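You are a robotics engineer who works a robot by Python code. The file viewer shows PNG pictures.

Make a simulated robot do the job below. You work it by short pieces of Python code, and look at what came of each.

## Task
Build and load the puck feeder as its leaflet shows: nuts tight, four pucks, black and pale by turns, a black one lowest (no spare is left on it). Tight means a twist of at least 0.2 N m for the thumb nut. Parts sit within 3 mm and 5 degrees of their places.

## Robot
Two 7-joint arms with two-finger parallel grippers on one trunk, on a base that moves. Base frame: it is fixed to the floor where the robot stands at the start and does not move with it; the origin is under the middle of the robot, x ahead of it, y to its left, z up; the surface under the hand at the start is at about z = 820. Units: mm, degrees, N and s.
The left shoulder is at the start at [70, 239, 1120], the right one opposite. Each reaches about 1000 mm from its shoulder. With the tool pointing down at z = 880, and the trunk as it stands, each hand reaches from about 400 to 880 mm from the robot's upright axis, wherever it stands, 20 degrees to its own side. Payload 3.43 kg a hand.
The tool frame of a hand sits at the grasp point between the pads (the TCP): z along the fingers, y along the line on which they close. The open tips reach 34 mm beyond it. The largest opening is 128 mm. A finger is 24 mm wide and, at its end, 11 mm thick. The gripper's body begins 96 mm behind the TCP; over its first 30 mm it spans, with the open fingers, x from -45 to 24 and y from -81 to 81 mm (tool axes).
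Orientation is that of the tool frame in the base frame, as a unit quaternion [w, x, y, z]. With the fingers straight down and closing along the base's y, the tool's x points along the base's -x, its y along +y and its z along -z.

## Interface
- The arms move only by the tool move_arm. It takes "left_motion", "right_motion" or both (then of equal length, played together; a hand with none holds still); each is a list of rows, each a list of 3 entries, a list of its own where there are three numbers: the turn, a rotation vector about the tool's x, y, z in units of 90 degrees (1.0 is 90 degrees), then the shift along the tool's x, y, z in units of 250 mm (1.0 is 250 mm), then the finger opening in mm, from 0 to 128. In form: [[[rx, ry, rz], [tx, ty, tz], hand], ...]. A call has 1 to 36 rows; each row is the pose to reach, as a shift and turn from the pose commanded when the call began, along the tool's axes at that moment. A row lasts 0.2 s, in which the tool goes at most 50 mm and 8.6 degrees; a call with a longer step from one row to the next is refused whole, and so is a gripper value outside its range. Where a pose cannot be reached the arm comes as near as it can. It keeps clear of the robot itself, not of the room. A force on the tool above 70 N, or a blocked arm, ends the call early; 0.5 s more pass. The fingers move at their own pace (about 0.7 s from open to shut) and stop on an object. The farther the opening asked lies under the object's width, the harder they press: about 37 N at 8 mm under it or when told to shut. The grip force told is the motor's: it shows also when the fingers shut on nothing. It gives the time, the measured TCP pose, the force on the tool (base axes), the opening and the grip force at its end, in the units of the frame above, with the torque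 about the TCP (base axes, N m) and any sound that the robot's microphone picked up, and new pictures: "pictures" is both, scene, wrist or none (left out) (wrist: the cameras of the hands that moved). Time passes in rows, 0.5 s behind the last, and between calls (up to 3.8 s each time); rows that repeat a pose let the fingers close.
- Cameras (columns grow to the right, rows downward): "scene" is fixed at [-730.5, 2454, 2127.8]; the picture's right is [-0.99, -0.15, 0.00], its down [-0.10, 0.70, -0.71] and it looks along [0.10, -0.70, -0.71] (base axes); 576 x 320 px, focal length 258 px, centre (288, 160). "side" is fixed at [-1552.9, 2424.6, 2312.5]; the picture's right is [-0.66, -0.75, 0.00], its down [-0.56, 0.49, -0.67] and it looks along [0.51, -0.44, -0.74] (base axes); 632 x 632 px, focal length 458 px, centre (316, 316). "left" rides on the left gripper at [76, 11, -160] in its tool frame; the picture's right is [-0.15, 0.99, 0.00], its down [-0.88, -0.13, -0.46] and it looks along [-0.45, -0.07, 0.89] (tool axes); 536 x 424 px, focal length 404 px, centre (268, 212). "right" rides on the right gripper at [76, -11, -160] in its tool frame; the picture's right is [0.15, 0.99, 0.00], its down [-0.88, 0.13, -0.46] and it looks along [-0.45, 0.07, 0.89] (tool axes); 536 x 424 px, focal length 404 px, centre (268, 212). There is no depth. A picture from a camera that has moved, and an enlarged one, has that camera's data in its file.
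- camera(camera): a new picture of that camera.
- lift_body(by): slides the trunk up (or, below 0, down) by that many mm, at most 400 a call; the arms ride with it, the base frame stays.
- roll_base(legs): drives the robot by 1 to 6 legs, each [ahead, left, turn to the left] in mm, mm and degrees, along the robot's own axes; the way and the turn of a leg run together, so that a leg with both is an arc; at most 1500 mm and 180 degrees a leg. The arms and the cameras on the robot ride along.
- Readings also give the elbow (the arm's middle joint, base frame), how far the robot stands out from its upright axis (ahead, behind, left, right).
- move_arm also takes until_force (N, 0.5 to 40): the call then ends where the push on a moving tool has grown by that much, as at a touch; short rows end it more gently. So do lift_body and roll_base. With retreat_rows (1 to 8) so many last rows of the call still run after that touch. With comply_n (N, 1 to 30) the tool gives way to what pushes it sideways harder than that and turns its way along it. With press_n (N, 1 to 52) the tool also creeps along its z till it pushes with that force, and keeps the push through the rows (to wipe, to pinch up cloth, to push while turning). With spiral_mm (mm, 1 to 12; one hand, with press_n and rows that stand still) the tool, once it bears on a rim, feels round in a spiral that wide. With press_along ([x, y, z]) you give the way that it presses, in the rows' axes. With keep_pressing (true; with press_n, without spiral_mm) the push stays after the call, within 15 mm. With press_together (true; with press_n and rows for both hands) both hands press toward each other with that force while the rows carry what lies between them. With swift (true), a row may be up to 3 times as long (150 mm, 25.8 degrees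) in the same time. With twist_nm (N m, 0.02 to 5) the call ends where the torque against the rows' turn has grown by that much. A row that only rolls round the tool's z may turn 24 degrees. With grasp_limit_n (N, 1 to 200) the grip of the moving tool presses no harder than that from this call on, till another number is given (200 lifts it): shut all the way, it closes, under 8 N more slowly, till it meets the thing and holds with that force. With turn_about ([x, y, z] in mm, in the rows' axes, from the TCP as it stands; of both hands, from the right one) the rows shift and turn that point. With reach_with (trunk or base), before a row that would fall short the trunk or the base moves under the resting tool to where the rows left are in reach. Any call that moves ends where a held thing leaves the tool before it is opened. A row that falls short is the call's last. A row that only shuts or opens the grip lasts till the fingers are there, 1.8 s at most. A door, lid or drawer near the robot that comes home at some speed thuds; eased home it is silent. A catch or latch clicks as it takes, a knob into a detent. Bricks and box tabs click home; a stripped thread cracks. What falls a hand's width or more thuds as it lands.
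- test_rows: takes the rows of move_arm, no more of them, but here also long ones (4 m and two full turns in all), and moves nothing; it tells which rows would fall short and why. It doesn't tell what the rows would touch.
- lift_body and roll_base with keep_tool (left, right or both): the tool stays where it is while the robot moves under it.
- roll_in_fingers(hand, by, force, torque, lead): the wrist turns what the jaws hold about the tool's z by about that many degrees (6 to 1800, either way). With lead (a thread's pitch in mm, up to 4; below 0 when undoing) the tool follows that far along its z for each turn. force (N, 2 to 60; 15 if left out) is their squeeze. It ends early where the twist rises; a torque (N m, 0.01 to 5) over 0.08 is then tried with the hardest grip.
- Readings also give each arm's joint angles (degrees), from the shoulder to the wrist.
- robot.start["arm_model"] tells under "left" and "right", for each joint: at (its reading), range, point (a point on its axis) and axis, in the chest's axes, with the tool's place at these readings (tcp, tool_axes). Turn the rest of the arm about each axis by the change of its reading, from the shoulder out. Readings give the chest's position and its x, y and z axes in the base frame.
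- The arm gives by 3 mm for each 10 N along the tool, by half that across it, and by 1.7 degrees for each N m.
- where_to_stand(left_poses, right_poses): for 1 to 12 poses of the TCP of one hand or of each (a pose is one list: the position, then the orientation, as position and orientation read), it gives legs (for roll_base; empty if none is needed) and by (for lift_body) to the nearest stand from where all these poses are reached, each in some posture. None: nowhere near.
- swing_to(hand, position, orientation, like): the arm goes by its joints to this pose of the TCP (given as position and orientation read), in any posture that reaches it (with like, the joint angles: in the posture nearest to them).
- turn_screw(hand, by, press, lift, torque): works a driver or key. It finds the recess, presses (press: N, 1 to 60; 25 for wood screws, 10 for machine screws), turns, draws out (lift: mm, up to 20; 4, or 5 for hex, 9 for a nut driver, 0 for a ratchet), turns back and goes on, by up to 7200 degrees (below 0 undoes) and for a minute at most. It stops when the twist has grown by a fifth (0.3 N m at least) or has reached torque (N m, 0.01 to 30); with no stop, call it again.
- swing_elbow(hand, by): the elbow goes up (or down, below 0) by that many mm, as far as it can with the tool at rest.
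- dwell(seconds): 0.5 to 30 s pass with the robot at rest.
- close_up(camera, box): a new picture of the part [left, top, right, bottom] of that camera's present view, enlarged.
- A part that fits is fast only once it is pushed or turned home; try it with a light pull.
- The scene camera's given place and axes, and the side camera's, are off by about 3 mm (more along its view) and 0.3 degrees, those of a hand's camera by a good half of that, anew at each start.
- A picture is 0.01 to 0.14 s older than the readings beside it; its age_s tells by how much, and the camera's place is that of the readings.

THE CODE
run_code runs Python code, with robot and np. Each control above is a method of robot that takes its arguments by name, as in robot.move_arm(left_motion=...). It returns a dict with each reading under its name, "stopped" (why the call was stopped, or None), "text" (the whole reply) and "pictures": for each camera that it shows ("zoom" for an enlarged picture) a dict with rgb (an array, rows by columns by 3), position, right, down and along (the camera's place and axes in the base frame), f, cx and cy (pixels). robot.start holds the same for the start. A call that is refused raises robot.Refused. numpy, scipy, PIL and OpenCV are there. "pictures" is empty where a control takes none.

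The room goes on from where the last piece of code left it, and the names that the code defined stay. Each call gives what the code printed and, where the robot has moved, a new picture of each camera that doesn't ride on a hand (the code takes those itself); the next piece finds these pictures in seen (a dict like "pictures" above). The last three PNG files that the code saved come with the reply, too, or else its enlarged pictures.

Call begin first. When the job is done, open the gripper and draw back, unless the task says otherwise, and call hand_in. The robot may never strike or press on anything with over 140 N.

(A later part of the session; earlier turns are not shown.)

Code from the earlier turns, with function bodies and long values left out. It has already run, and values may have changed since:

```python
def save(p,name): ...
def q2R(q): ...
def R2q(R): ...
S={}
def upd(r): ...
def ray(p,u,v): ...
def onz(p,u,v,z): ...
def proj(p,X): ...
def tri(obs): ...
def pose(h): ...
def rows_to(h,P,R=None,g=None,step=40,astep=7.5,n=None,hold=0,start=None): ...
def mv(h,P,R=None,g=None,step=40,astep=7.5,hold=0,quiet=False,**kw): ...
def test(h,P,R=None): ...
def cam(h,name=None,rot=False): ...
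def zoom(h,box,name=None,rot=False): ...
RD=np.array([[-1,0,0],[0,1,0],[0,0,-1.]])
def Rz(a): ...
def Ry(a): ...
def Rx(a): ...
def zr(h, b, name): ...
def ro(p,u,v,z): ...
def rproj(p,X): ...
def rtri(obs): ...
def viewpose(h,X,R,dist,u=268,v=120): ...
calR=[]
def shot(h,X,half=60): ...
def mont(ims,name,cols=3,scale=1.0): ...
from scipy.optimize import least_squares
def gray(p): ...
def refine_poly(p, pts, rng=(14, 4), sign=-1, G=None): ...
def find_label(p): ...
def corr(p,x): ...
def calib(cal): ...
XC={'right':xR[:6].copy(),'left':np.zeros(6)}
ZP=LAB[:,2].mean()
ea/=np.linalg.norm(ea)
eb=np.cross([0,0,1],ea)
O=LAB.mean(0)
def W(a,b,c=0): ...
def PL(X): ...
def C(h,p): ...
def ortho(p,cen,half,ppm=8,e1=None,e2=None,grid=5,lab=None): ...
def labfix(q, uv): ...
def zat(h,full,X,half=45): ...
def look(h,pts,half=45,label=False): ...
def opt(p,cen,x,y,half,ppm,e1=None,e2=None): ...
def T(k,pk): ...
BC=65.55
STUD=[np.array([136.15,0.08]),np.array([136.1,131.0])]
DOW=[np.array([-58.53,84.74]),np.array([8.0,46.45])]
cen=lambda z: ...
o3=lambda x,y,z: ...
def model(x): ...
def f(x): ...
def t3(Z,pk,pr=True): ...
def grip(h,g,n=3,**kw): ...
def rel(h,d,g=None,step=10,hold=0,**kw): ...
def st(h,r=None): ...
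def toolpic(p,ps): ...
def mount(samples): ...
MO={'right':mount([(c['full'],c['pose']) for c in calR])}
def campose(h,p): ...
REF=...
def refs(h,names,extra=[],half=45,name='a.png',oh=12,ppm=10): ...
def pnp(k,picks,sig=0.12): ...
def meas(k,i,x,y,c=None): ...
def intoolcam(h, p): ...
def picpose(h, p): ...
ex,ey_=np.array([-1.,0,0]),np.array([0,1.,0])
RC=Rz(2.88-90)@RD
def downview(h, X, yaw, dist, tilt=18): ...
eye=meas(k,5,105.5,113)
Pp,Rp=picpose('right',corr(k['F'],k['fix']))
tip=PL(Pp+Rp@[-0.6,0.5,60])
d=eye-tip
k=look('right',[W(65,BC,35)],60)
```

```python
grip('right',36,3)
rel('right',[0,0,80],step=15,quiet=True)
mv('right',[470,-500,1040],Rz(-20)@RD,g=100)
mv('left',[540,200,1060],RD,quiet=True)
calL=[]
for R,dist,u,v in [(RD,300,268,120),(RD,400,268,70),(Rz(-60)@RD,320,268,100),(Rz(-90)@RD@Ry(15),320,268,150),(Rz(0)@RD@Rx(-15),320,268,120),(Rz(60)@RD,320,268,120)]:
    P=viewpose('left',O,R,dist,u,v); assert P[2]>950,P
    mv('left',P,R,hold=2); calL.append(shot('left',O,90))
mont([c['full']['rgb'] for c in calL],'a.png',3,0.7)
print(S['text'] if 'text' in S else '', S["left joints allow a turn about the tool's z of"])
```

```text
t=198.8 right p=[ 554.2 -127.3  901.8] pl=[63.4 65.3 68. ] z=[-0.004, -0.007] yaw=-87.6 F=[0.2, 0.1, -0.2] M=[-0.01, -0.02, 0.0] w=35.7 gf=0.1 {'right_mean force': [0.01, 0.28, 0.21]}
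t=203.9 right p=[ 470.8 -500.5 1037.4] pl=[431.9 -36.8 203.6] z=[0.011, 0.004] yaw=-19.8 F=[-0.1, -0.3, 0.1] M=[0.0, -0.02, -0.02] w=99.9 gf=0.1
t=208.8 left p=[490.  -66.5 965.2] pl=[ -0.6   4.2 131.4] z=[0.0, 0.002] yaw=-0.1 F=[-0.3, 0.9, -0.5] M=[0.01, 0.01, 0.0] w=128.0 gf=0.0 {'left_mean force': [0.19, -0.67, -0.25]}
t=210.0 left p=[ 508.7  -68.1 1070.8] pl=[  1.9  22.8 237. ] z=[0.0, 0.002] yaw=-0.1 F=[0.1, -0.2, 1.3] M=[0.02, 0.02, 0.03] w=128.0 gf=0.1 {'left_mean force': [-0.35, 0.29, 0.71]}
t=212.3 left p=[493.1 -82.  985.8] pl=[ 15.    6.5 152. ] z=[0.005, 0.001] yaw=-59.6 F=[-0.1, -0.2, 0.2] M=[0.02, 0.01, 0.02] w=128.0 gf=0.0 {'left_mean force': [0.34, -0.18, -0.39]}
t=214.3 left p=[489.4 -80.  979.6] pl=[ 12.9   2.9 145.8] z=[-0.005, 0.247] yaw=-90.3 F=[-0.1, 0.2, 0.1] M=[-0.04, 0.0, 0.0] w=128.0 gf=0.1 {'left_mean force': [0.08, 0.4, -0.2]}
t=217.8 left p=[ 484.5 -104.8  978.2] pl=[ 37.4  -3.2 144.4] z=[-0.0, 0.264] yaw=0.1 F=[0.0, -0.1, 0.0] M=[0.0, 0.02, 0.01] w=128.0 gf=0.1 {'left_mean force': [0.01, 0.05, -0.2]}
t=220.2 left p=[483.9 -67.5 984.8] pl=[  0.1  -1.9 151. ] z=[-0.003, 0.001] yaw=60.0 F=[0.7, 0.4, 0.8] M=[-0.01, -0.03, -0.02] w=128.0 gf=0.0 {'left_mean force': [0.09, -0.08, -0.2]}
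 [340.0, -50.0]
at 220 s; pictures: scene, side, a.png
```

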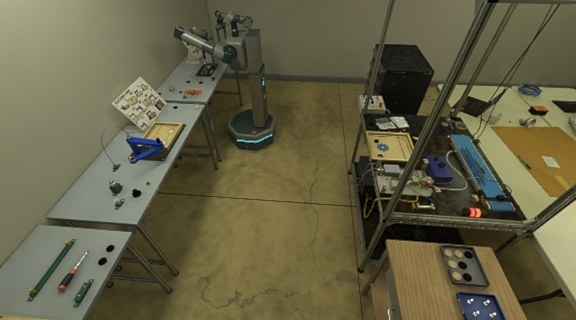

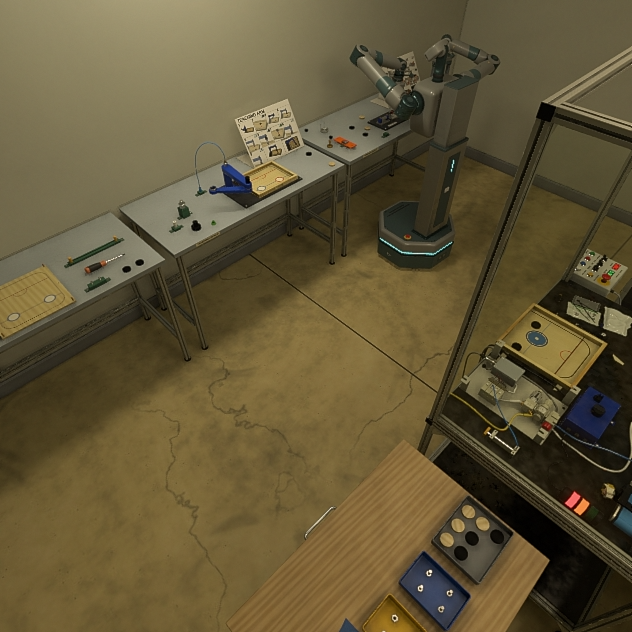

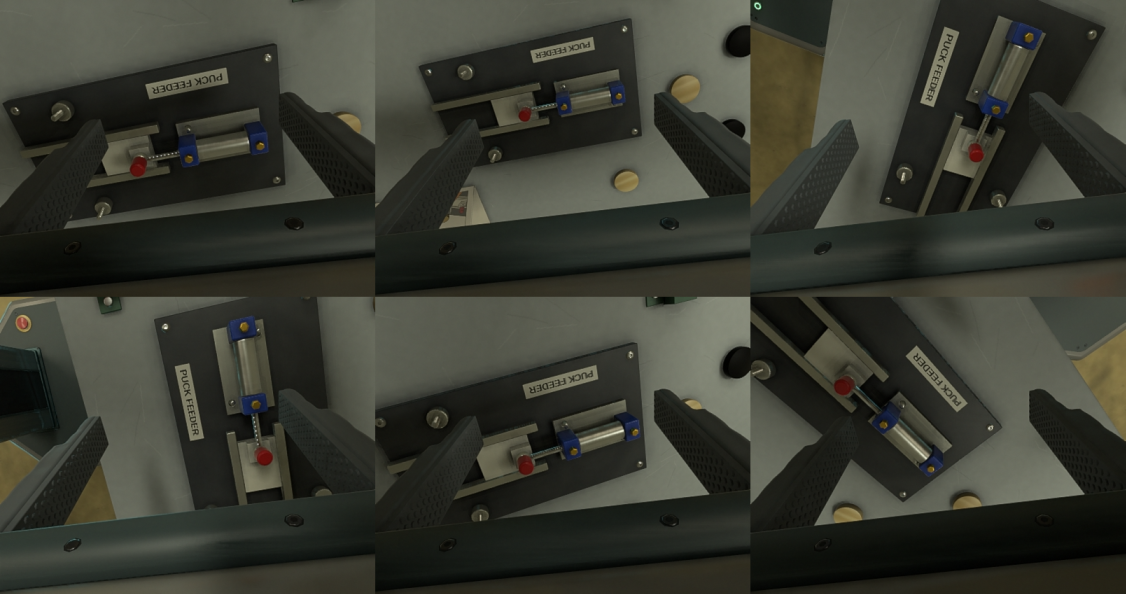

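```python
mv('left',[520,250,1040],RD,g=0,quiet=True,hold=3)
grip('right',0,4,grasp_limit_n=200)
zl=zoom('left',[223,115,313,186]); zr_=zoom('right',[223,115,313,186])
MO['left']=(np.array([76,11,-160.]),mount([(c['full'],c['pose']) for c in calL])[1])
for c in calL: c['lab']=find_label(c['z'])
mont([np.clip(255*(z['rgb']/255.)**0.6,0,255) for z in (zl,zr_)],'a.png',2)
print(zl['cx'],zl['cy'],zl['f'])
```

```text
t=224.2 right p=[ 470.4 -500.5 1037. ] pl=[431.9 -37.2 203.2] z=[0.009, 0.005] yaw=-19.8 F=[1.0, 0.1, 0.0] M=[-0.03, 0.01, -0.01] w=0.0 gf=28.3 {'right_mean force': [-0.12, -0.01, -0.06]}
268.0 578.3 2406.2
at 224 s; pictures: scene, side, a.png
```

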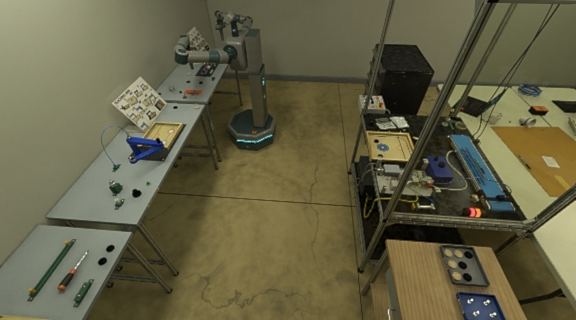

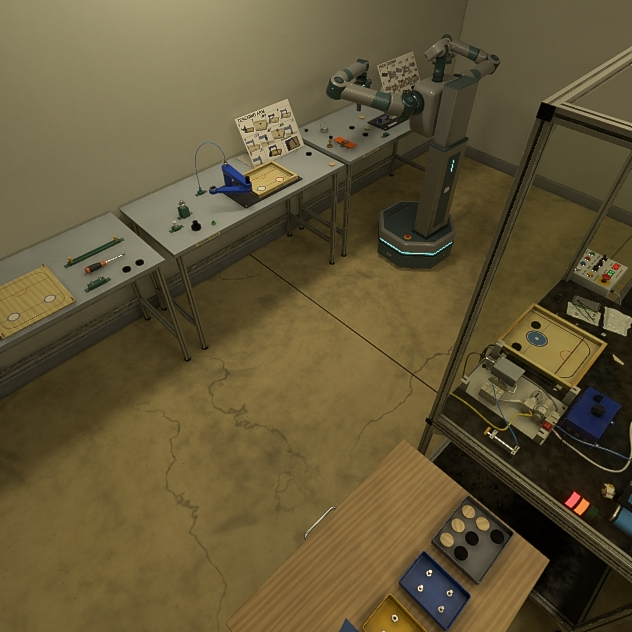

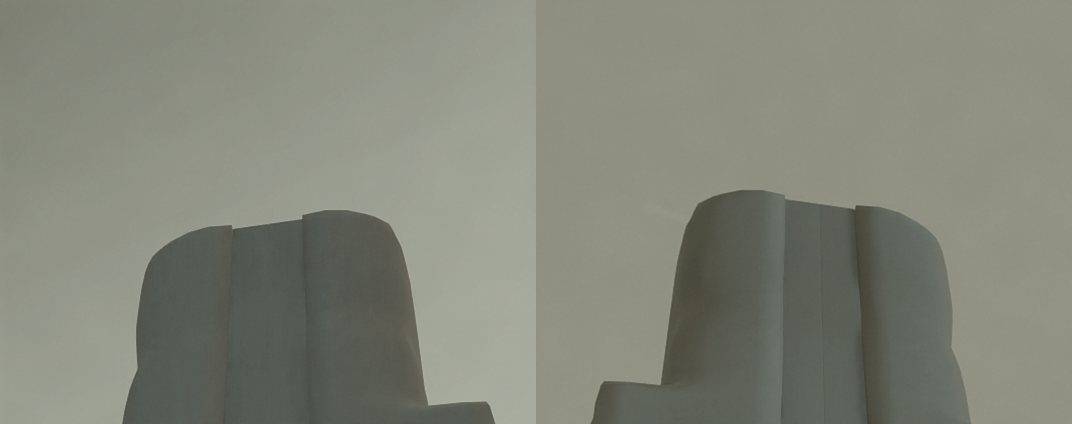

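```python
seam={'left':(zl,267.5,224.5),'right':(zr_,820.5-536,204.5)}
allc=[('right',c) for c in calR]+[('left',c) for c in calL]
def labpts(y): 
    R=Rz(y[3]); L,Wd=y[4]/2,y[5]/2
    return np.array([y[:3]+R@[b,-a,0] for a,b in [(-L,Wd),(L,Wd),(L,-Wd),(-L,-Wd)]])
def tcam(h,p,x):
    o,A=MO[h]; q=dict(p); q['position']=o; q['right'],q['down'],q['along']=A.T; return corr(q,x)
def f(x):
    XX={'right':x[:6],'left':x[6:12]}; L=labpts(x[12:18]); r=[]
    for i,(h,c) in enumerate(allc):
        q=corr(corr(c['z'],XX[h]),x[19+6*i:25+6*i])
        for X,uv in zip(L,c['lab']): r+=list((proj(q,X)-uv)*((X-q['position'])@q['along'])/q['f']/0.06)
    for h,(p,u,v) in seam.items():
        X=onz(tcam(h,p,XX[h]),u,v,33.7); r+=[X[1]/0.08,(X[0]-x[18])/0.08]
    r+=[(x[18]-11.7)/0.4,(x[14]-832.2)/0.3]
    return np.r_[r,(x[:12].reshape(2,6)/[2,2,2,.2,.2,.2]).ravel(),(x[19:].reshape(-1,6)/[.7,.7,.7,.1,.1,.1]).ravel()]
s=least_squares(f,np.r_[XC['right'],np.zeros(6),O,2.88,86,16.3,12,np.zeros(6*len(allc))])
print(s.x[:6],s.x[6:12],s.x[12:19]); print(np.sqrt(np.diag(np.linalg.inv(s.jac.T@s.jac)))[:19]); print(s.x[19:].reshape(-1,6).std(0))
old=(O.copy(),ea.copy(),eb.copy(),ZP,dict(XC))
refpl={n:PL(X) for n,X in REF.items()}
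XC={'right':s.x[:6].copy(),'left':s.x[6:12].copy()}
O=s.x[12:15].copy(); ZP=O[2]; YAW=s.x[15]; eb=Rz(YAW)@[1,0,0]; ea=Rz(YAW)@[0,-1,0]; LAB=labpts(s.x[12:18])
REF={n:W(*v) for n,v in refpl.items()}
for n,i in (('l0',0),('l1',1),('l2',2),('l3',3)): REF[n]=LAB[i]
RP=Rz(YAW)@RD; RC=Rz(YAW-90)@RD
br0=np.array([500,370,838.])
mv('left',viewpose('left',br0,RD,330,268,130),RD,g=128,hold=2); ba=look('left',[br0],150)
R=Rz(-90)@RD; mv('left',viewpose('left',br0,R,330,268,130),R,hold=2); bb=look('left',[br0],150)
R=Rz(80)@RD; mv('left',viewpose('left',br0,R,330,268,150),R,hold=2); bc=look('left',[br0],150)
mont([b['Z'][0]['rgb'] for b in (ba,bb,bc)],'a.png',3)
```

```text
[-0.53  1.03 -0.03 -0.05  0.17  0.07] [-1.09  0.09 -1.57  0.09 -0.11  0.02] [485.78 -67.39 832.24   3.28  85.29  16.17  11.71]
[0.36 0.49 0.98 0.09 0.1  0.13 0.45 0.57 1.06 0.12 0.12 0.13 0.23 0.22
 0.28 0.13 0.27 0.05 0.24]
[0.44 0.45 0.52 0.05 0.05 0.04]
t=225.7 left p=[491.3 374.9 996.5] pl=[-441.2   30.8  164.3] z=[0.002, -0.0] yaw=-0.1 F=[-1.1, -0.4, -0.1] M=[-0.03, 0.02, -0.01] w=127.8 gf=0.1 {'left_mean force': [0.25, 0.3, 0.0]}
t=228.8 left p=[501.8 381.  994.7] pl=[-446.7   41.6  162.5] z=[0.001, -0.004] yaw=-90.0 F=[0.0, 0.4, -1.1] M=[0.02, -0.03, 0.02] w=127.8 gf=0.1 {'left_mean force': [0.13, 0.32, 0.24]}
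t=233.9 left p=[490.2 344.1 991.9] pl=[-410.6   27.9  159.7] z=[0.002, 0.007] yaw=80.0 F=[-1.2, 0.2, 0.5] M=[0.02, -0.01, -0.02] w=127.8 gf=0.1 {'left_mean force': [0.0, -0.24, -0.39]}
at 234 s; pictures: scene, side, a.png
```

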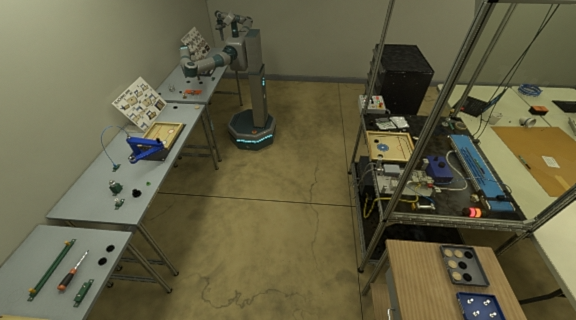

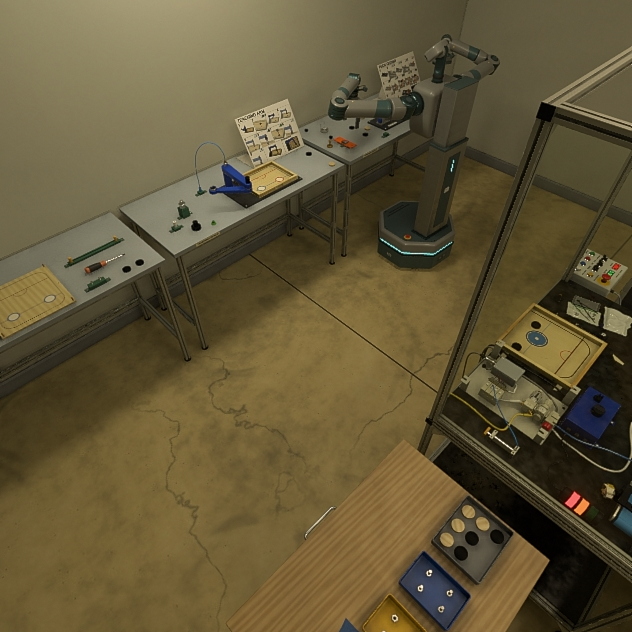

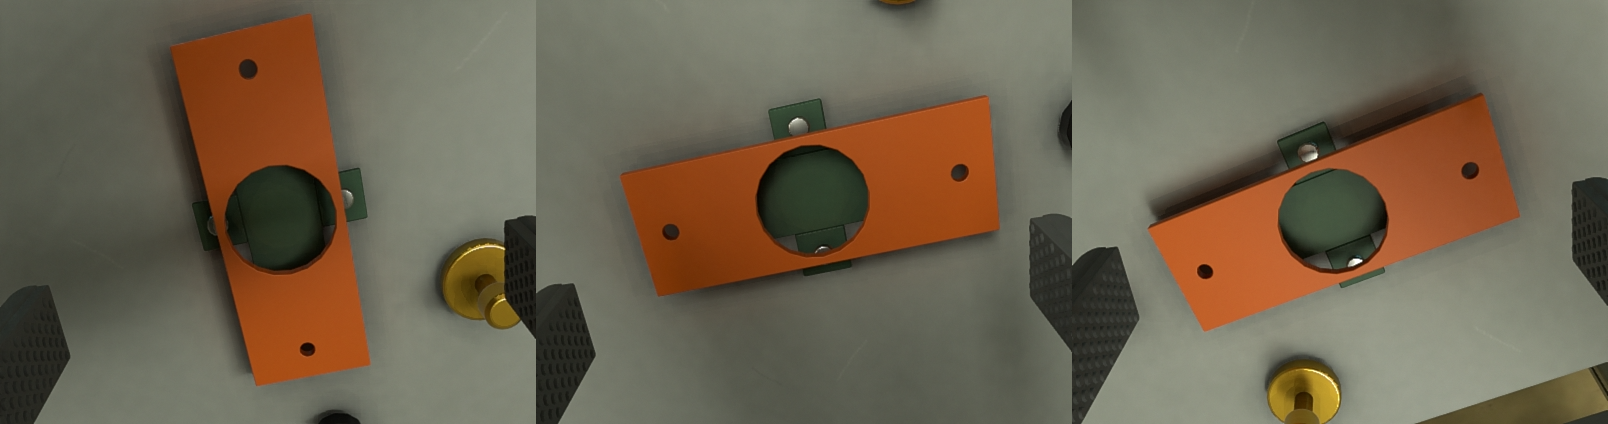

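```python
sc=0.9925
STUD=[s_*sc for s_ in STUD]; DOW=[d_*sc for d_ in DOW]; BC=65.05
for n,v in refpl.items():
    if n[0]!='l': REF[n]=W(*(v*sc))
Zb=[b['Z'][0] for b in (ba,bb,bc)]
bh1=t3(Zb,{0:(248,69),1:(671,232),2:(1470,171)})
bh2=t3(Zb,{0:(307.5,349.5),1:(960,173),2:(1205,271.5)})
c1=t3(Zb,{0:(171,46),1:(658,296),2:(1483,95)})
c2=t3(Zb,{0:(311,14),1:(621,175),2:(1520,216)})
c3=t3(Zb,{0:(370,365),1:(989,97),2:(1205,331)})
c4=t3(Zb,{0:(256,385),1:(1000,230),2:(1149,228)})
be=(bh2-bh1)*[1,1,0]; print(np.linalg.norm(be)); be/=np.linalg.norm(be); byaw=np.degrees(np.arctan2(be[1],be[0])); bn=np.cross([0,0,1],be); bm=(bh1+bh2)/2; bm[2]=np.mean([c[2] for c in (c1,c2,c3,c4,bh1,bh2)])
print(byaw,bm,[(round((c-bm)@be,1),round((c-bm)@bn,1)) for c in (c1,c2,c3,c4)])
mont([ortho(z,bm,(90,40),6,be,bn) for z in Zb[1:]],'a.png',1)
zoom('side',[328,130,364,158],'b.png')
```

```text
[439.55 370.35 838.74] [[-1.5, 0.6], [-0.2, -1.0], [0.4, 0.4]]
[570.07 377.65 838.93] [[-2.0, 0.1], [0.2, -1.3], [0.4, 0.9]]
[426.32 340.68 838.  ] [[-2.0, 0.7], [-0.0, -1.2], [0.7, 0.6]]
[423.18 398.45 837.38] [[-1.8, 0.4], [-0.9, -1.1], [-0.4, 0.6]]
[583.37 407.25 838.45] [[-1.9, -0.1], [-0.3, -1.4], [-0.2, 1.0]]
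[586.26 349.43 838.59] [[-1.9, 0.4], [-1.0, -1.6], [-0.5, 1.0]]
130.72225168560203
3.201148338348148 [504.81 374.   838.35] [(np.float64(-80.2), np.float64(-28.9)), (np.float64(-80.1), np.float64(29.0)), (np.float64(80.3), np.float64(28.8)), (np.float64(79.9), np.float64(-29.1))]
at 234 s; pictures: a.png, b.png
```

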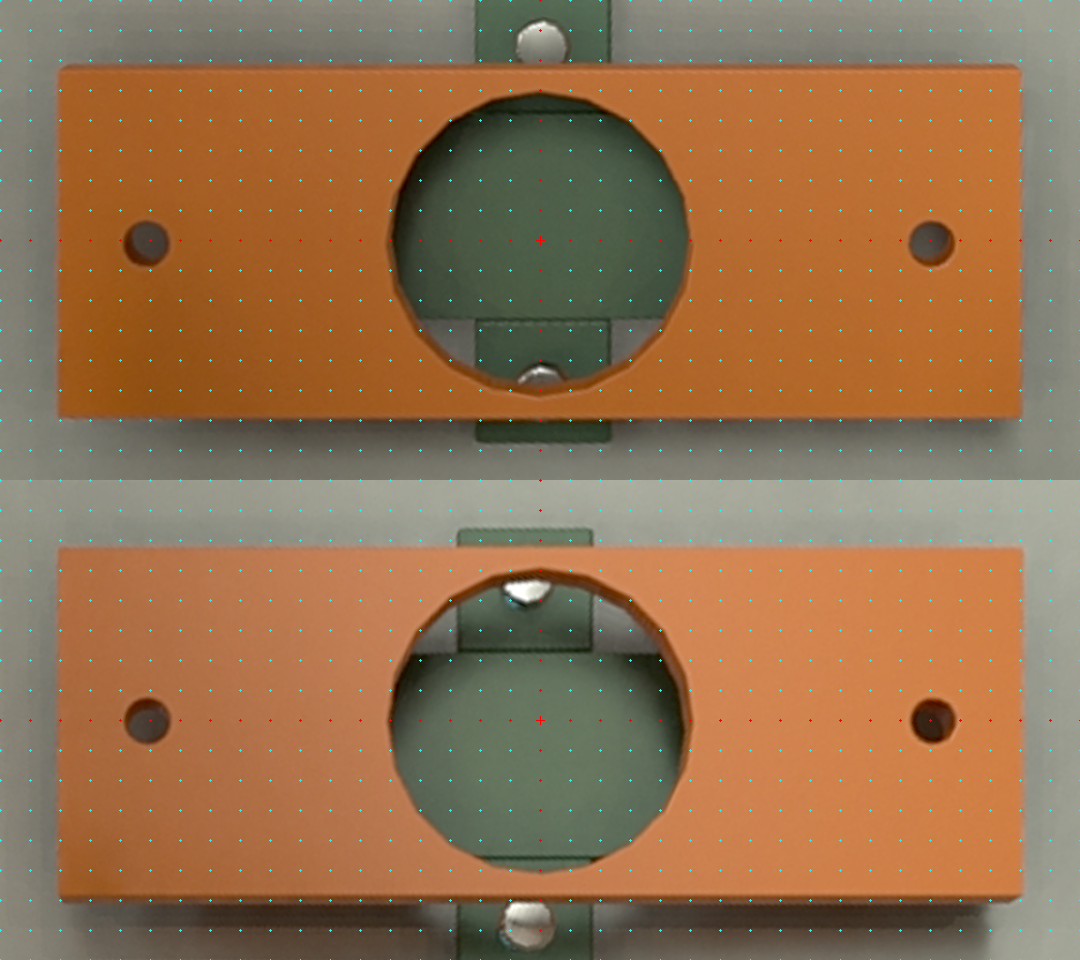

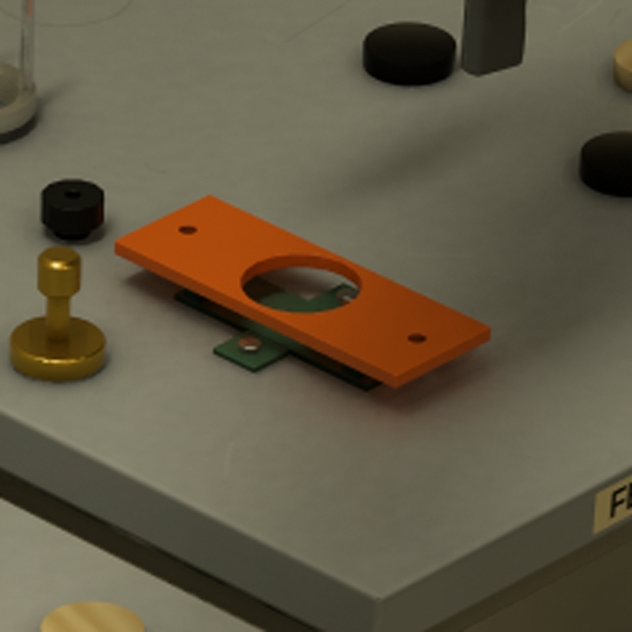

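```python
Rb=Rz(byaw)@RD
mv('left',[bm[0],bm[1],950],Rb,g=80,quiet=True)
mv('left',[bm[0],bm[1],890],Rb,hold=2,step=15)
k=look('left',[bm,bm-be*65,bm+be*65],140)
bm[2]=839
mont([ortho(k['Z'][0],bm,(90,40),6,be,bn),k['F']['rgb']],'a.png',1)
```

```text
t=238.0 left p=[505.3 375.1 888.4] pl=[-440.6   44.8   56.2] z=[0.002, -0.002] yaw=3.0 F=[0.3, -0.6, 0.2] M=[-0.01, -0.04, -0.01] w=80.4 gf=0.1 {'left_mean force': [0.41, 0.0, -0.4]}
at 238 s; pictures: scene, side, a.png
```

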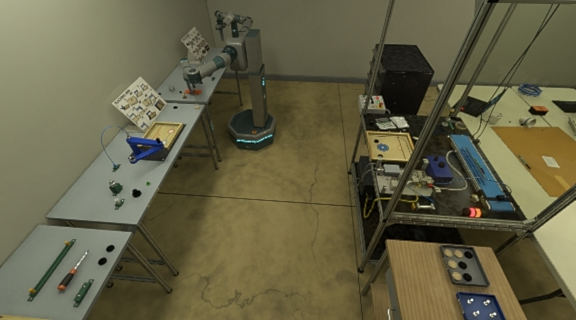

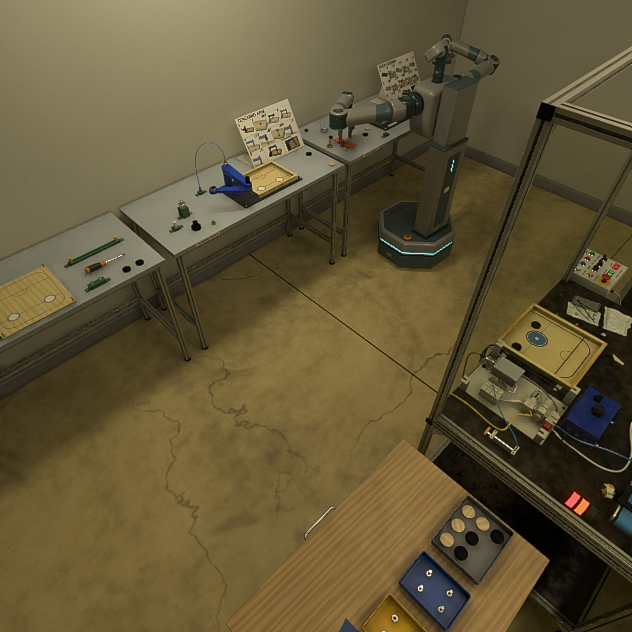

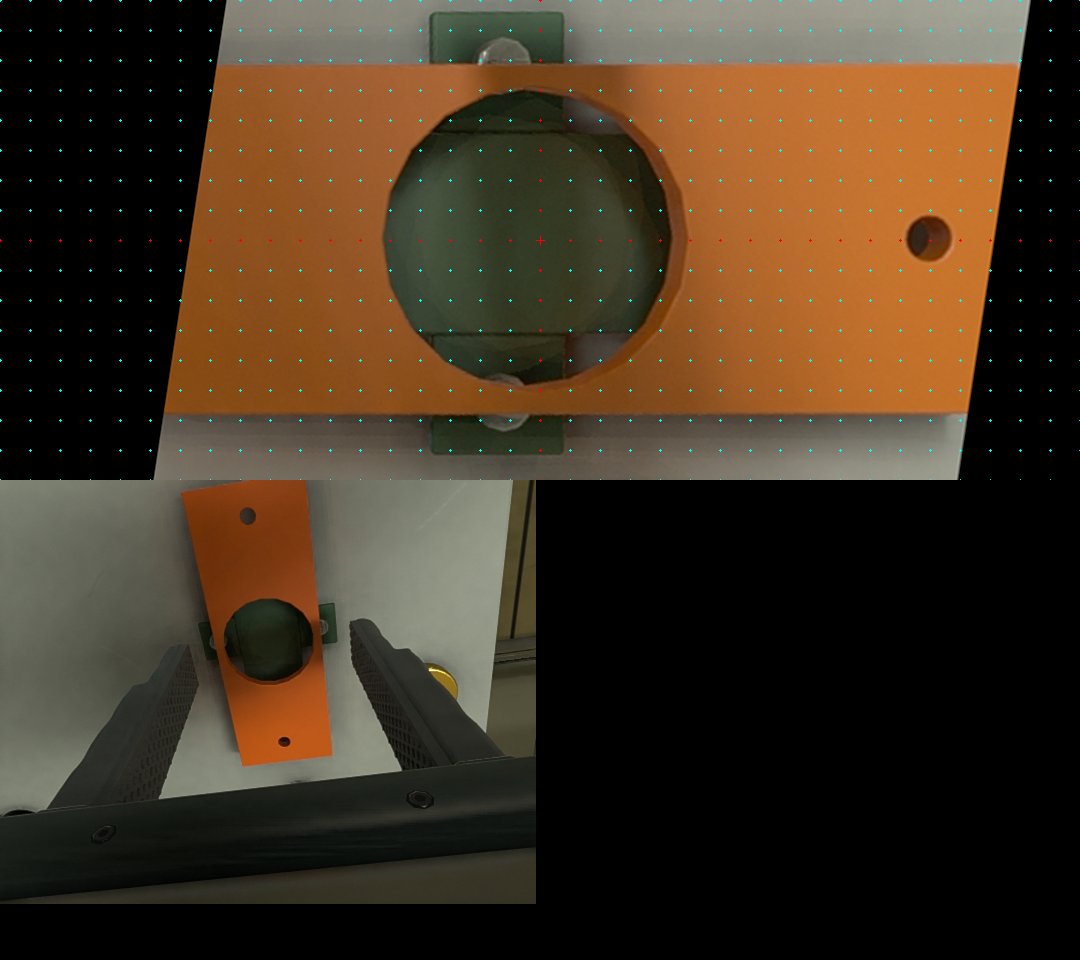

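```python
Pp,Rp=picpose('left',k['F']); print(Pp)
d=bm+be*(-0.8)+bn*0.2-(Pp+Rp@[0,0,50]); print(d)
rel('left',[d[0],d[1],867.2-(Pp[2]+pose('left')[0][2])/2],step=6,hold=1,g=72)
grip('left',0,4,grasp_limit_n=40)
rel('left',[0,0,30],step=6,hold=2)
def inhand(h,pts,half=45,oh=12,ppm=10,name='a.png'):
    full=cam(h); t=intoolcam(h,full)
    zs=[intoolcam(h,zat(h,t,X,half)) for X in pts]
    mont([full['rgb'][::1]]+[ortho(z,X,oh,ppm,ex,ey_) for z,X in zip(zs,pts)],name,1+len(pts))
    return dict(Z=zs,pts=pts,oh=oh,ppm=ppm,F=t)
def hmeas(k,i,x,y,z=None):
    p,u,v=opt(k['Z'][i],k['pts'][i],x,y,k['oh'],k['ppm'],ex,ey_); return onz(p,u,v,k['pts'][i][2] if z is None else z)
kh=inhand('left',[np.array([65,0,28.]),np.array([-65,0,28.])],oh=14,ppm=15)
```

```text
[503.79 375.49 888.35]
[ 0.11 -1.38  0.65]
t=239.3 left p=[504.4 374.9 867. ] pl=[-440.5   43.9   34.8] z=[0.0, -0.002] yaw=3.1 F=[0.1, 0.3, -0.1] M=[-0.03, -0.03, 0.02] w=72.3 gf=0.0
t=240.4 left p=[506.7 374.7 868.6] pl=[-440.2   46.1   36.4] z=[-0.002, -0.002] yaw=3.1 F=[0.0, -0.1, -0.3] M=[-0.01, -0.01, 0.01] w=57.1 gf=37.0 {'left_mean force': [0.0, 0.18, -0.21]}
t=242.3 left p=[506.5 373.8 897.4] pl=[-439.3   45.9   65.2] z=[-0.002, -0.002] yaw=3.1 F=[-0.6, -0.6, -0.9] M=[0.01, 0.0, -0.02] w=57.1 gf=37.0 {'left_mean force': [0.04, -0.05, -0.72]}
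at 242 s; pictures: scene, side, a.png
```

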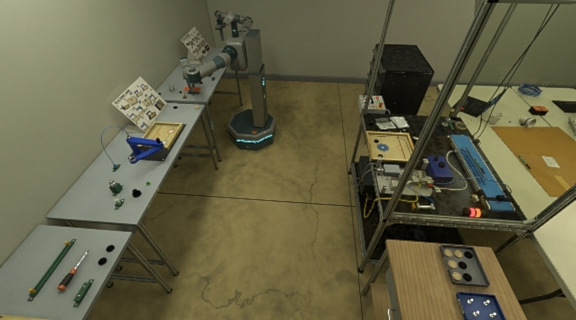

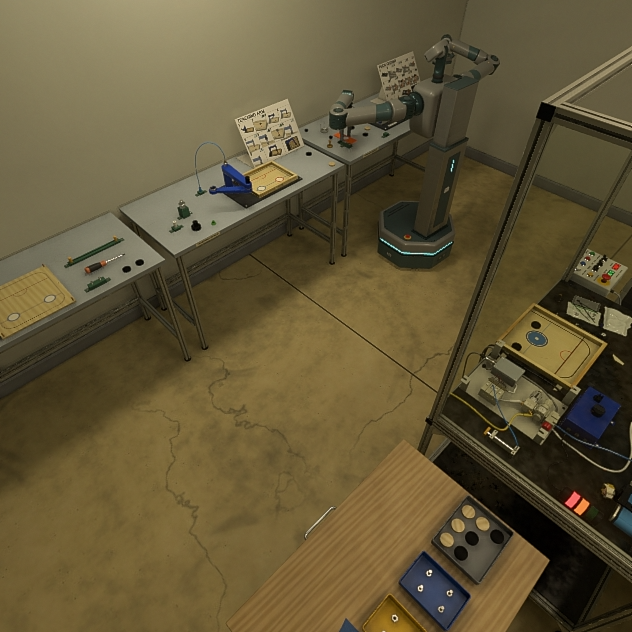

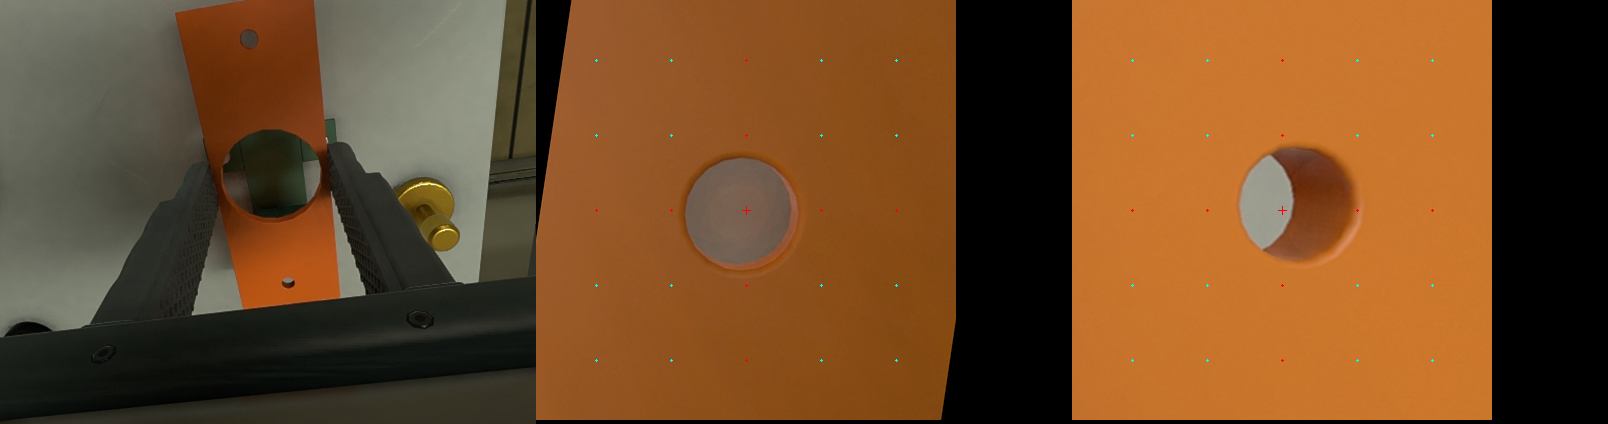

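```python
for z in (25,26,27,28):
    a_,b_=hmeas(kh,0,206,213,z),hmeas(kh,1,226,205,z); print(z,a_,b_,np.linalg.norm(a_-b_))
HB=[hmeas(kh,0,206,213,26.2),hmeas(kh,1,226,205,26.2)]
SM=np.mean(STUD,0)
rel('left',[0,0,80],step=20,quiet=True)
mv('left',W(*SM,145),RP,step=30,quiet=True)
mv('left',W(*SM,68),RP,step=12,hold=2)
k=refs('left',['s1','s2','l1','l2','d2'],[]); save(k['F'],'b.png')
```

```text
25 [65.45 -0.04 25.  ] [-63.8    0.49  25.  ] 129.25455592463234
26 [65.39 -0.09 26.  ] [-64.56   0.44  26.  ] 129.94784269615167
27 [65.33 -0.15 27.  ] [-65.31   0.38  27.  ] 130.641129467671
28 [65.27 -0.2  28.  ] [-66.07   0.33  28.  ] 131.33441623919035
t=250.2 left p=[ 560.6 -199.3  899.7] pl=[136.   67.2  67.5] z=[-0.002, 0.002] yaw=3.1 F=[0.2, -1.1, -0.3] M=[-0.02, 0.0, 0.0] w=57.1 gf=36.5 {'left_mean force': [0.45, 0.21, -0.96]}
at 250 s; pictures: scene, side, a.png, b.png
```

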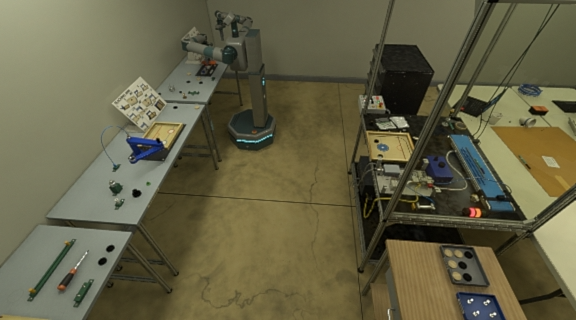

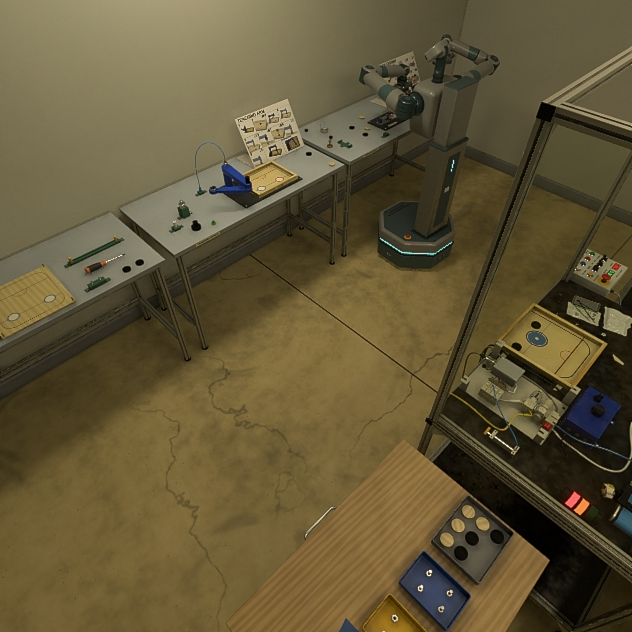

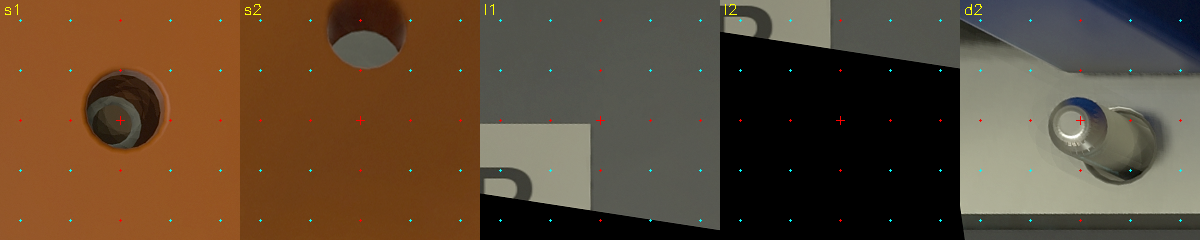

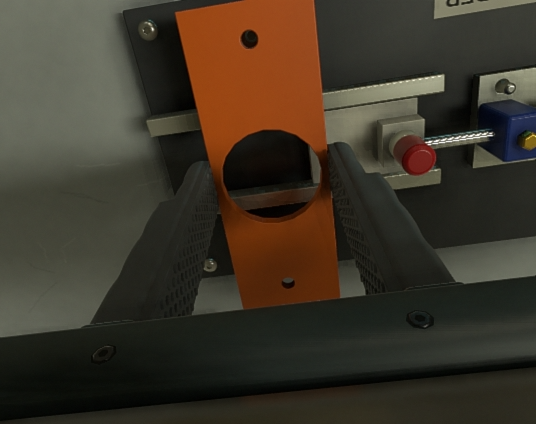

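```python
def align2(h,k,Htool,T):
    Pp,Rp=picpose(h,corr(k['F'],k['fix'])); Hs=[PL(Pp+Rp@x) for x in Htool]
    print('tcp',PL(Pp),'z',Rp[:,2]*100,'holes',Hs)
    v=Hs[1][:2]-Hs[0][:2]; w=T[1]-T[0]; ang=np.degrees(np.arctan2(v[0]*w[1]-v[1]*w[0],v@w)); d=(T[0]+T[1])/2-(Hs[0][:2]+Hs[1][:2])/2
    print('d',d,'ang',ang); return d,ang
pnp(k,{0:(114,123),2:(110.5,124),4:(111,123)})
d,ang=align2('left',k,HB,STUD)
P,R=pose('left'); mv('left',P+ea*d[0]+eb*d[1],Rz(ang)@R,hold=2)
k=refs('left',['s1','s2','l1','l2','d2'],[])
```

```text
fix [-0.4   0.03  0.46 -0.06 -0.06 -0.  ] res [ 0.03 -0.04 -0.09  0.04  0.05 -0.  ]
tcp [135.92  66.09  68.04] z [   0.1     0.06 -100.  ] holes [array([135.63,   0.74,  41.77]), array([135.86, 130.83,  41.9 ])]
d [-0.64 -0.73] ang 0.12628001605817984
t=250.9 left p=[ 558.7 -198.4  901.2] pl=[135.   65.3  69. ] z=[-0.002, 0.002] yaw=3.1 F=[-0.1, -0.2, -0.2] M=[-0.01, 0.0, -0.01] w=57.1 gf=37.2 {'left_mean force': [-0.06, -0.01, -0.14]}
at 251 s; pictures: scene, side, a.png
```

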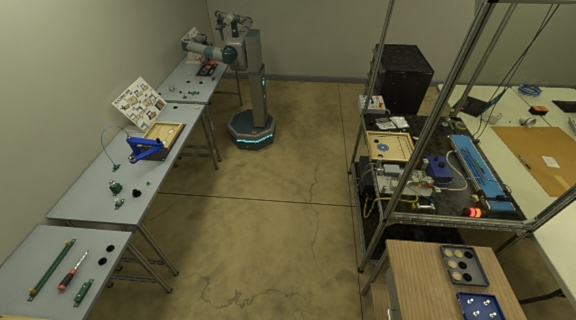

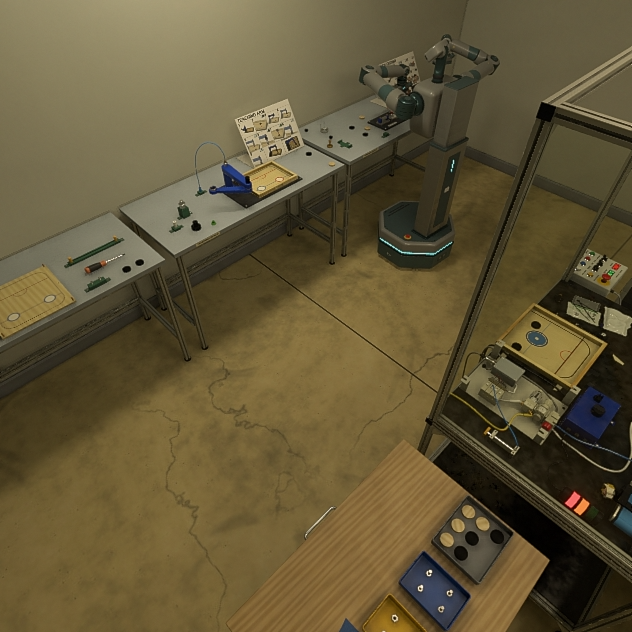

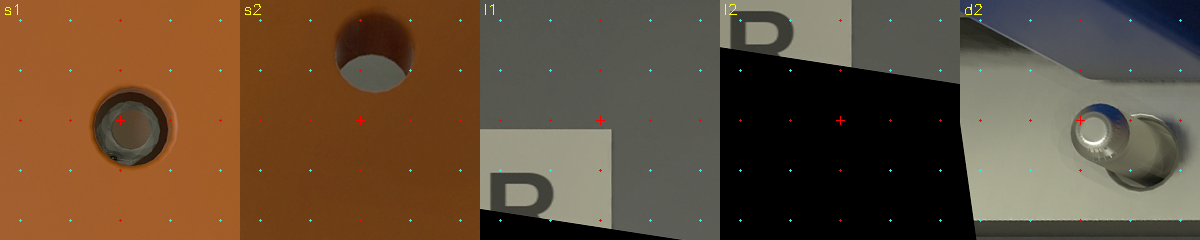

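```python
pnp(k,{0:(130,131.5),2:(131.5,129),4:(134,130)})
d,ang=align2('left',k,HB,STUD)
r=rel('left',ea*d[0]*0.5+eb*d[1]*0.5+[0,0,-29],step=1.5,until_force=5)
k=refs('left',['s1','s2','l1','d2'],[]); save(k['F'],'b.png')
```

```text
fix [ 0.87  0.8   0.07 -0.04  0.11 -0.06] res [ 0.03  0.06 -0.04 -0.06  0.03  0.02]
tcp [134.99  65.19  67.83] z [  -0.02    0.18 -100.  ] holes [array([134.81,  -0.19,  41.63]), array([134.76, 129.9 ,  41.62])]
d [0.32 0.19] ang -0.0008527556003169443
t=255.5 left p=[ 559.7 -198.8  875.6] pl=[135.4  66.3  43.4] z=[0.0, -0.002] yaw=3.1 F=[0.3, 0.0, -1.0] M=[-0.02, 0.01, -0.01] w=57.1 gf=37.1 STOP:stopped in row 20 (left hand): the force on the tool changed by as much as was asked; the commanded pose now lies on the row's line, as far along as the tool got
at 255 s; pictures: scene, side, a.png, b.png
```

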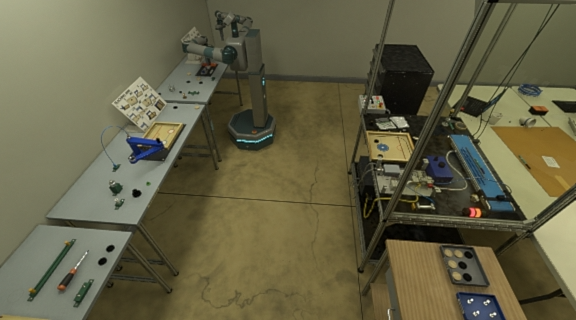

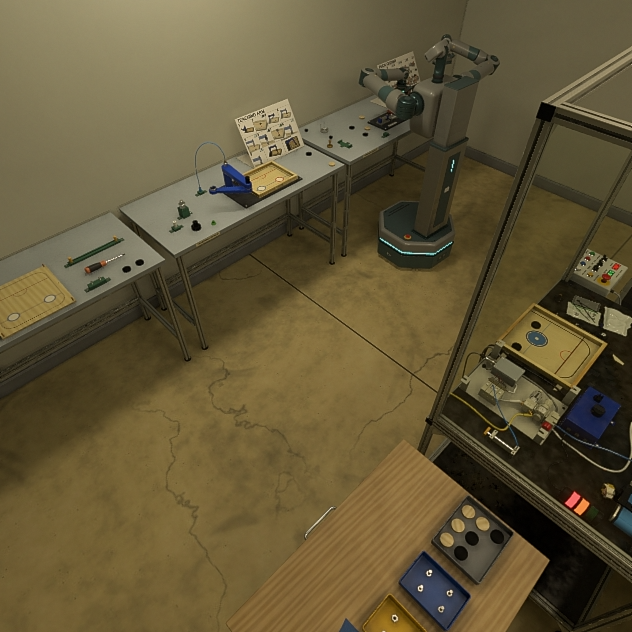

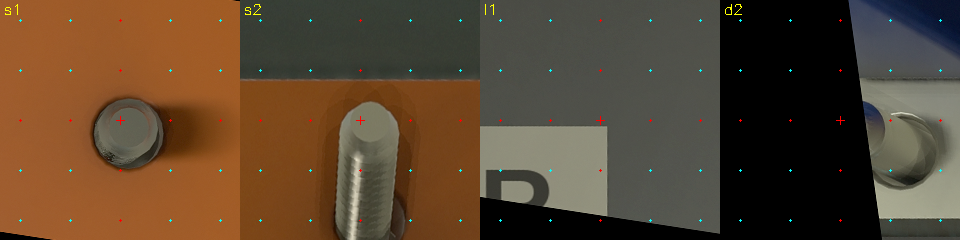

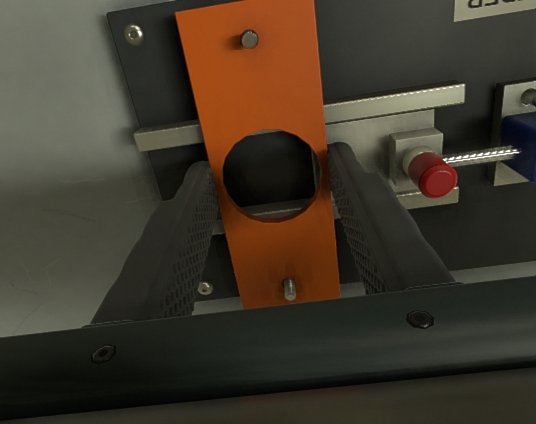

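```python
grip('left',66,3)
rel('left',[0,0,100],step=12,quiet=True)
k=refs('left',['s1','s2'],[W(*SM,17)],half=60,oh=30,ppm=6,name='b.png')
n1=np.array([634.7,390.8,835.])
mv('left',[560,200,1000],RD,quiet=True,g=70)
mv('left',viewpose('left',n1,RD,250,268,60),RD,hold=2); na=look('left',[n1],45)
R=Rz(-90)@RD@Ry(-12); P=viewpose('left',n1,R,280,268,250); print(P)
mv('left',P,R,hold=2); nb=look('left',[n1],45)
mont([np.clip(255*(z['Z'][0]['rgb']/255.)**0.5,0,255) for z in (na,nb)],'a.png',2)
```

```text
t=256.6 left p=[ 559.1 -198.9  877.3] pl=[135.5  65.7  45.1] z=[-0.002, -0.0] yaw=3.1 F=[0.3, 0.2, 0.8] M=[-0.01, 0.0, 0.03] w=66.0 gf=0.0 {'left_mean force': [0.17, 0.07, -0.16]}
t=264.7 left p=[681.2 383.4 921.4] pl=[-438.9  220.9   89.2] z=[-0.0, 0.002] yaw=0.1 F=[-0.1, -0.1, -0.1] M=[-0.02, -0.01, 0.03] w=70.1 gf=0.0 {'left_mean force': [0.17, 0.19, -0.01]}
[646.64 477.67 894.43]
t=267.8 left p=[646.7 478.4 895.3] pl=[-535.7  191.8   63.1] z=[-0.0, -0.211] yaw=-90.2 F=[0.3, 0.0, -0.1] M=[0.0, -0.01, -0.02] w=70.1 gf=0.1 {'left_mean force': [0.3, 0.1, -0.09]}
at 268 s; pictures: scene, side, b.png, a.png
```

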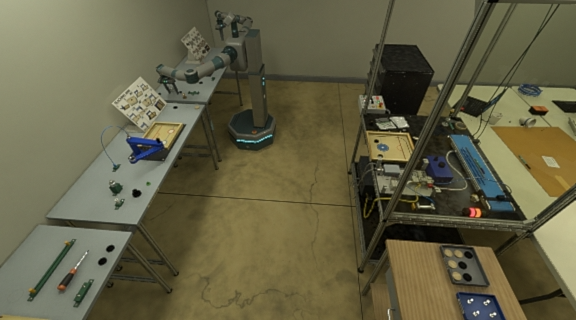

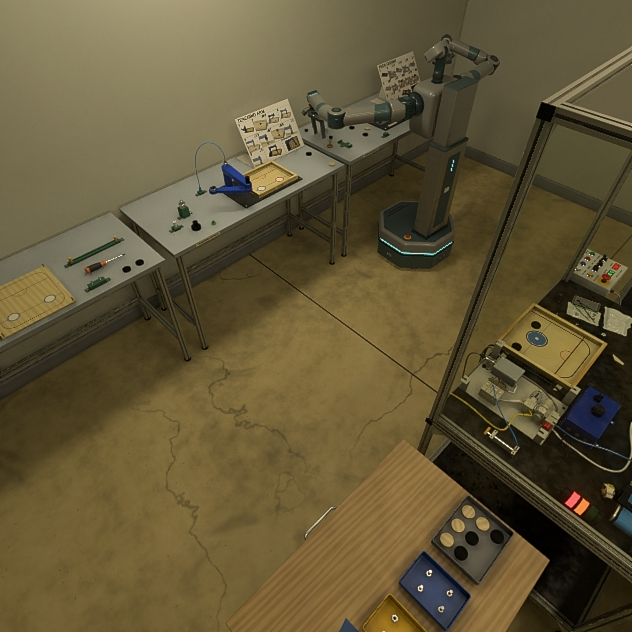

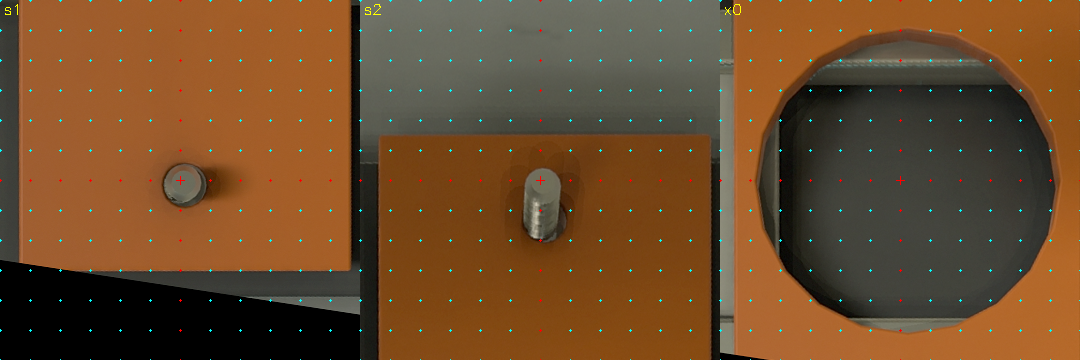

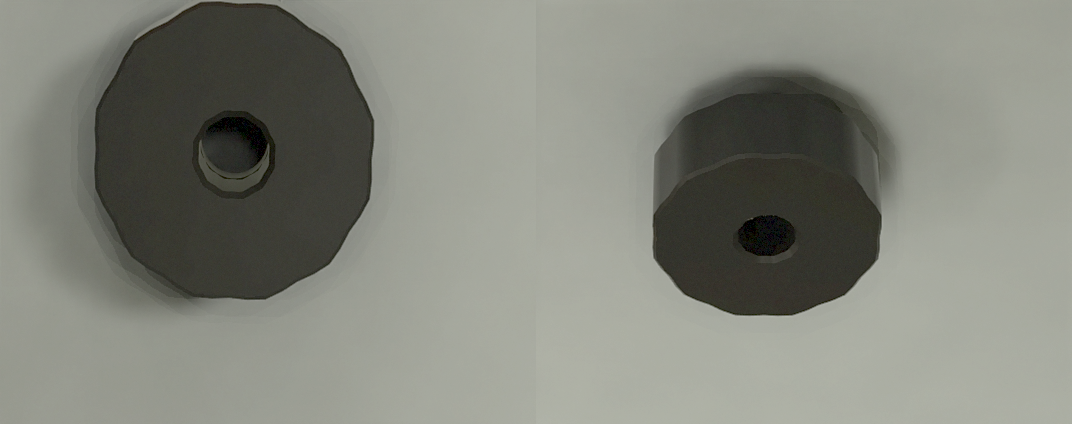

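```python
Zn=[na['Z'][0],nb['Z'][0]]
n1=t3(Zn,{0:(234,154),1:(766.5,238)})
rel('left',[0,0,50],quiet=True,step=25)
ov=ortho(Zn[0],n1,16,15,np.array([1.,0,0]),np.array([0,1.,0]))
ov2=ortho(Zn[1],n1,(22,16),15,np.array([1.,0,0]),np.array([0,1.,0]))
mont([np.clip(255*(o/255.)**0.7,0,255) for o in (ov,ov2)],'a.png',2)
for z in (8,10,12,14): print(z,onz(Zn[1],654-536,155,n1[2]-z)-onz(Zn[1],653-536,216,n1[2]))
```

```text
[629.18 388.08 835.86] [[-0.4, 4.5], [-3.4, -0.4]]
8 [ 0.4   2.17 -8.  ]
10 [  0.02   0.33 -10.  ]
12 [ -0.35  -1.51 -12.  ]
14 [ -0.72  -3.35 -14.  ]
at 269 s; pictures: scene, side, a.png
```

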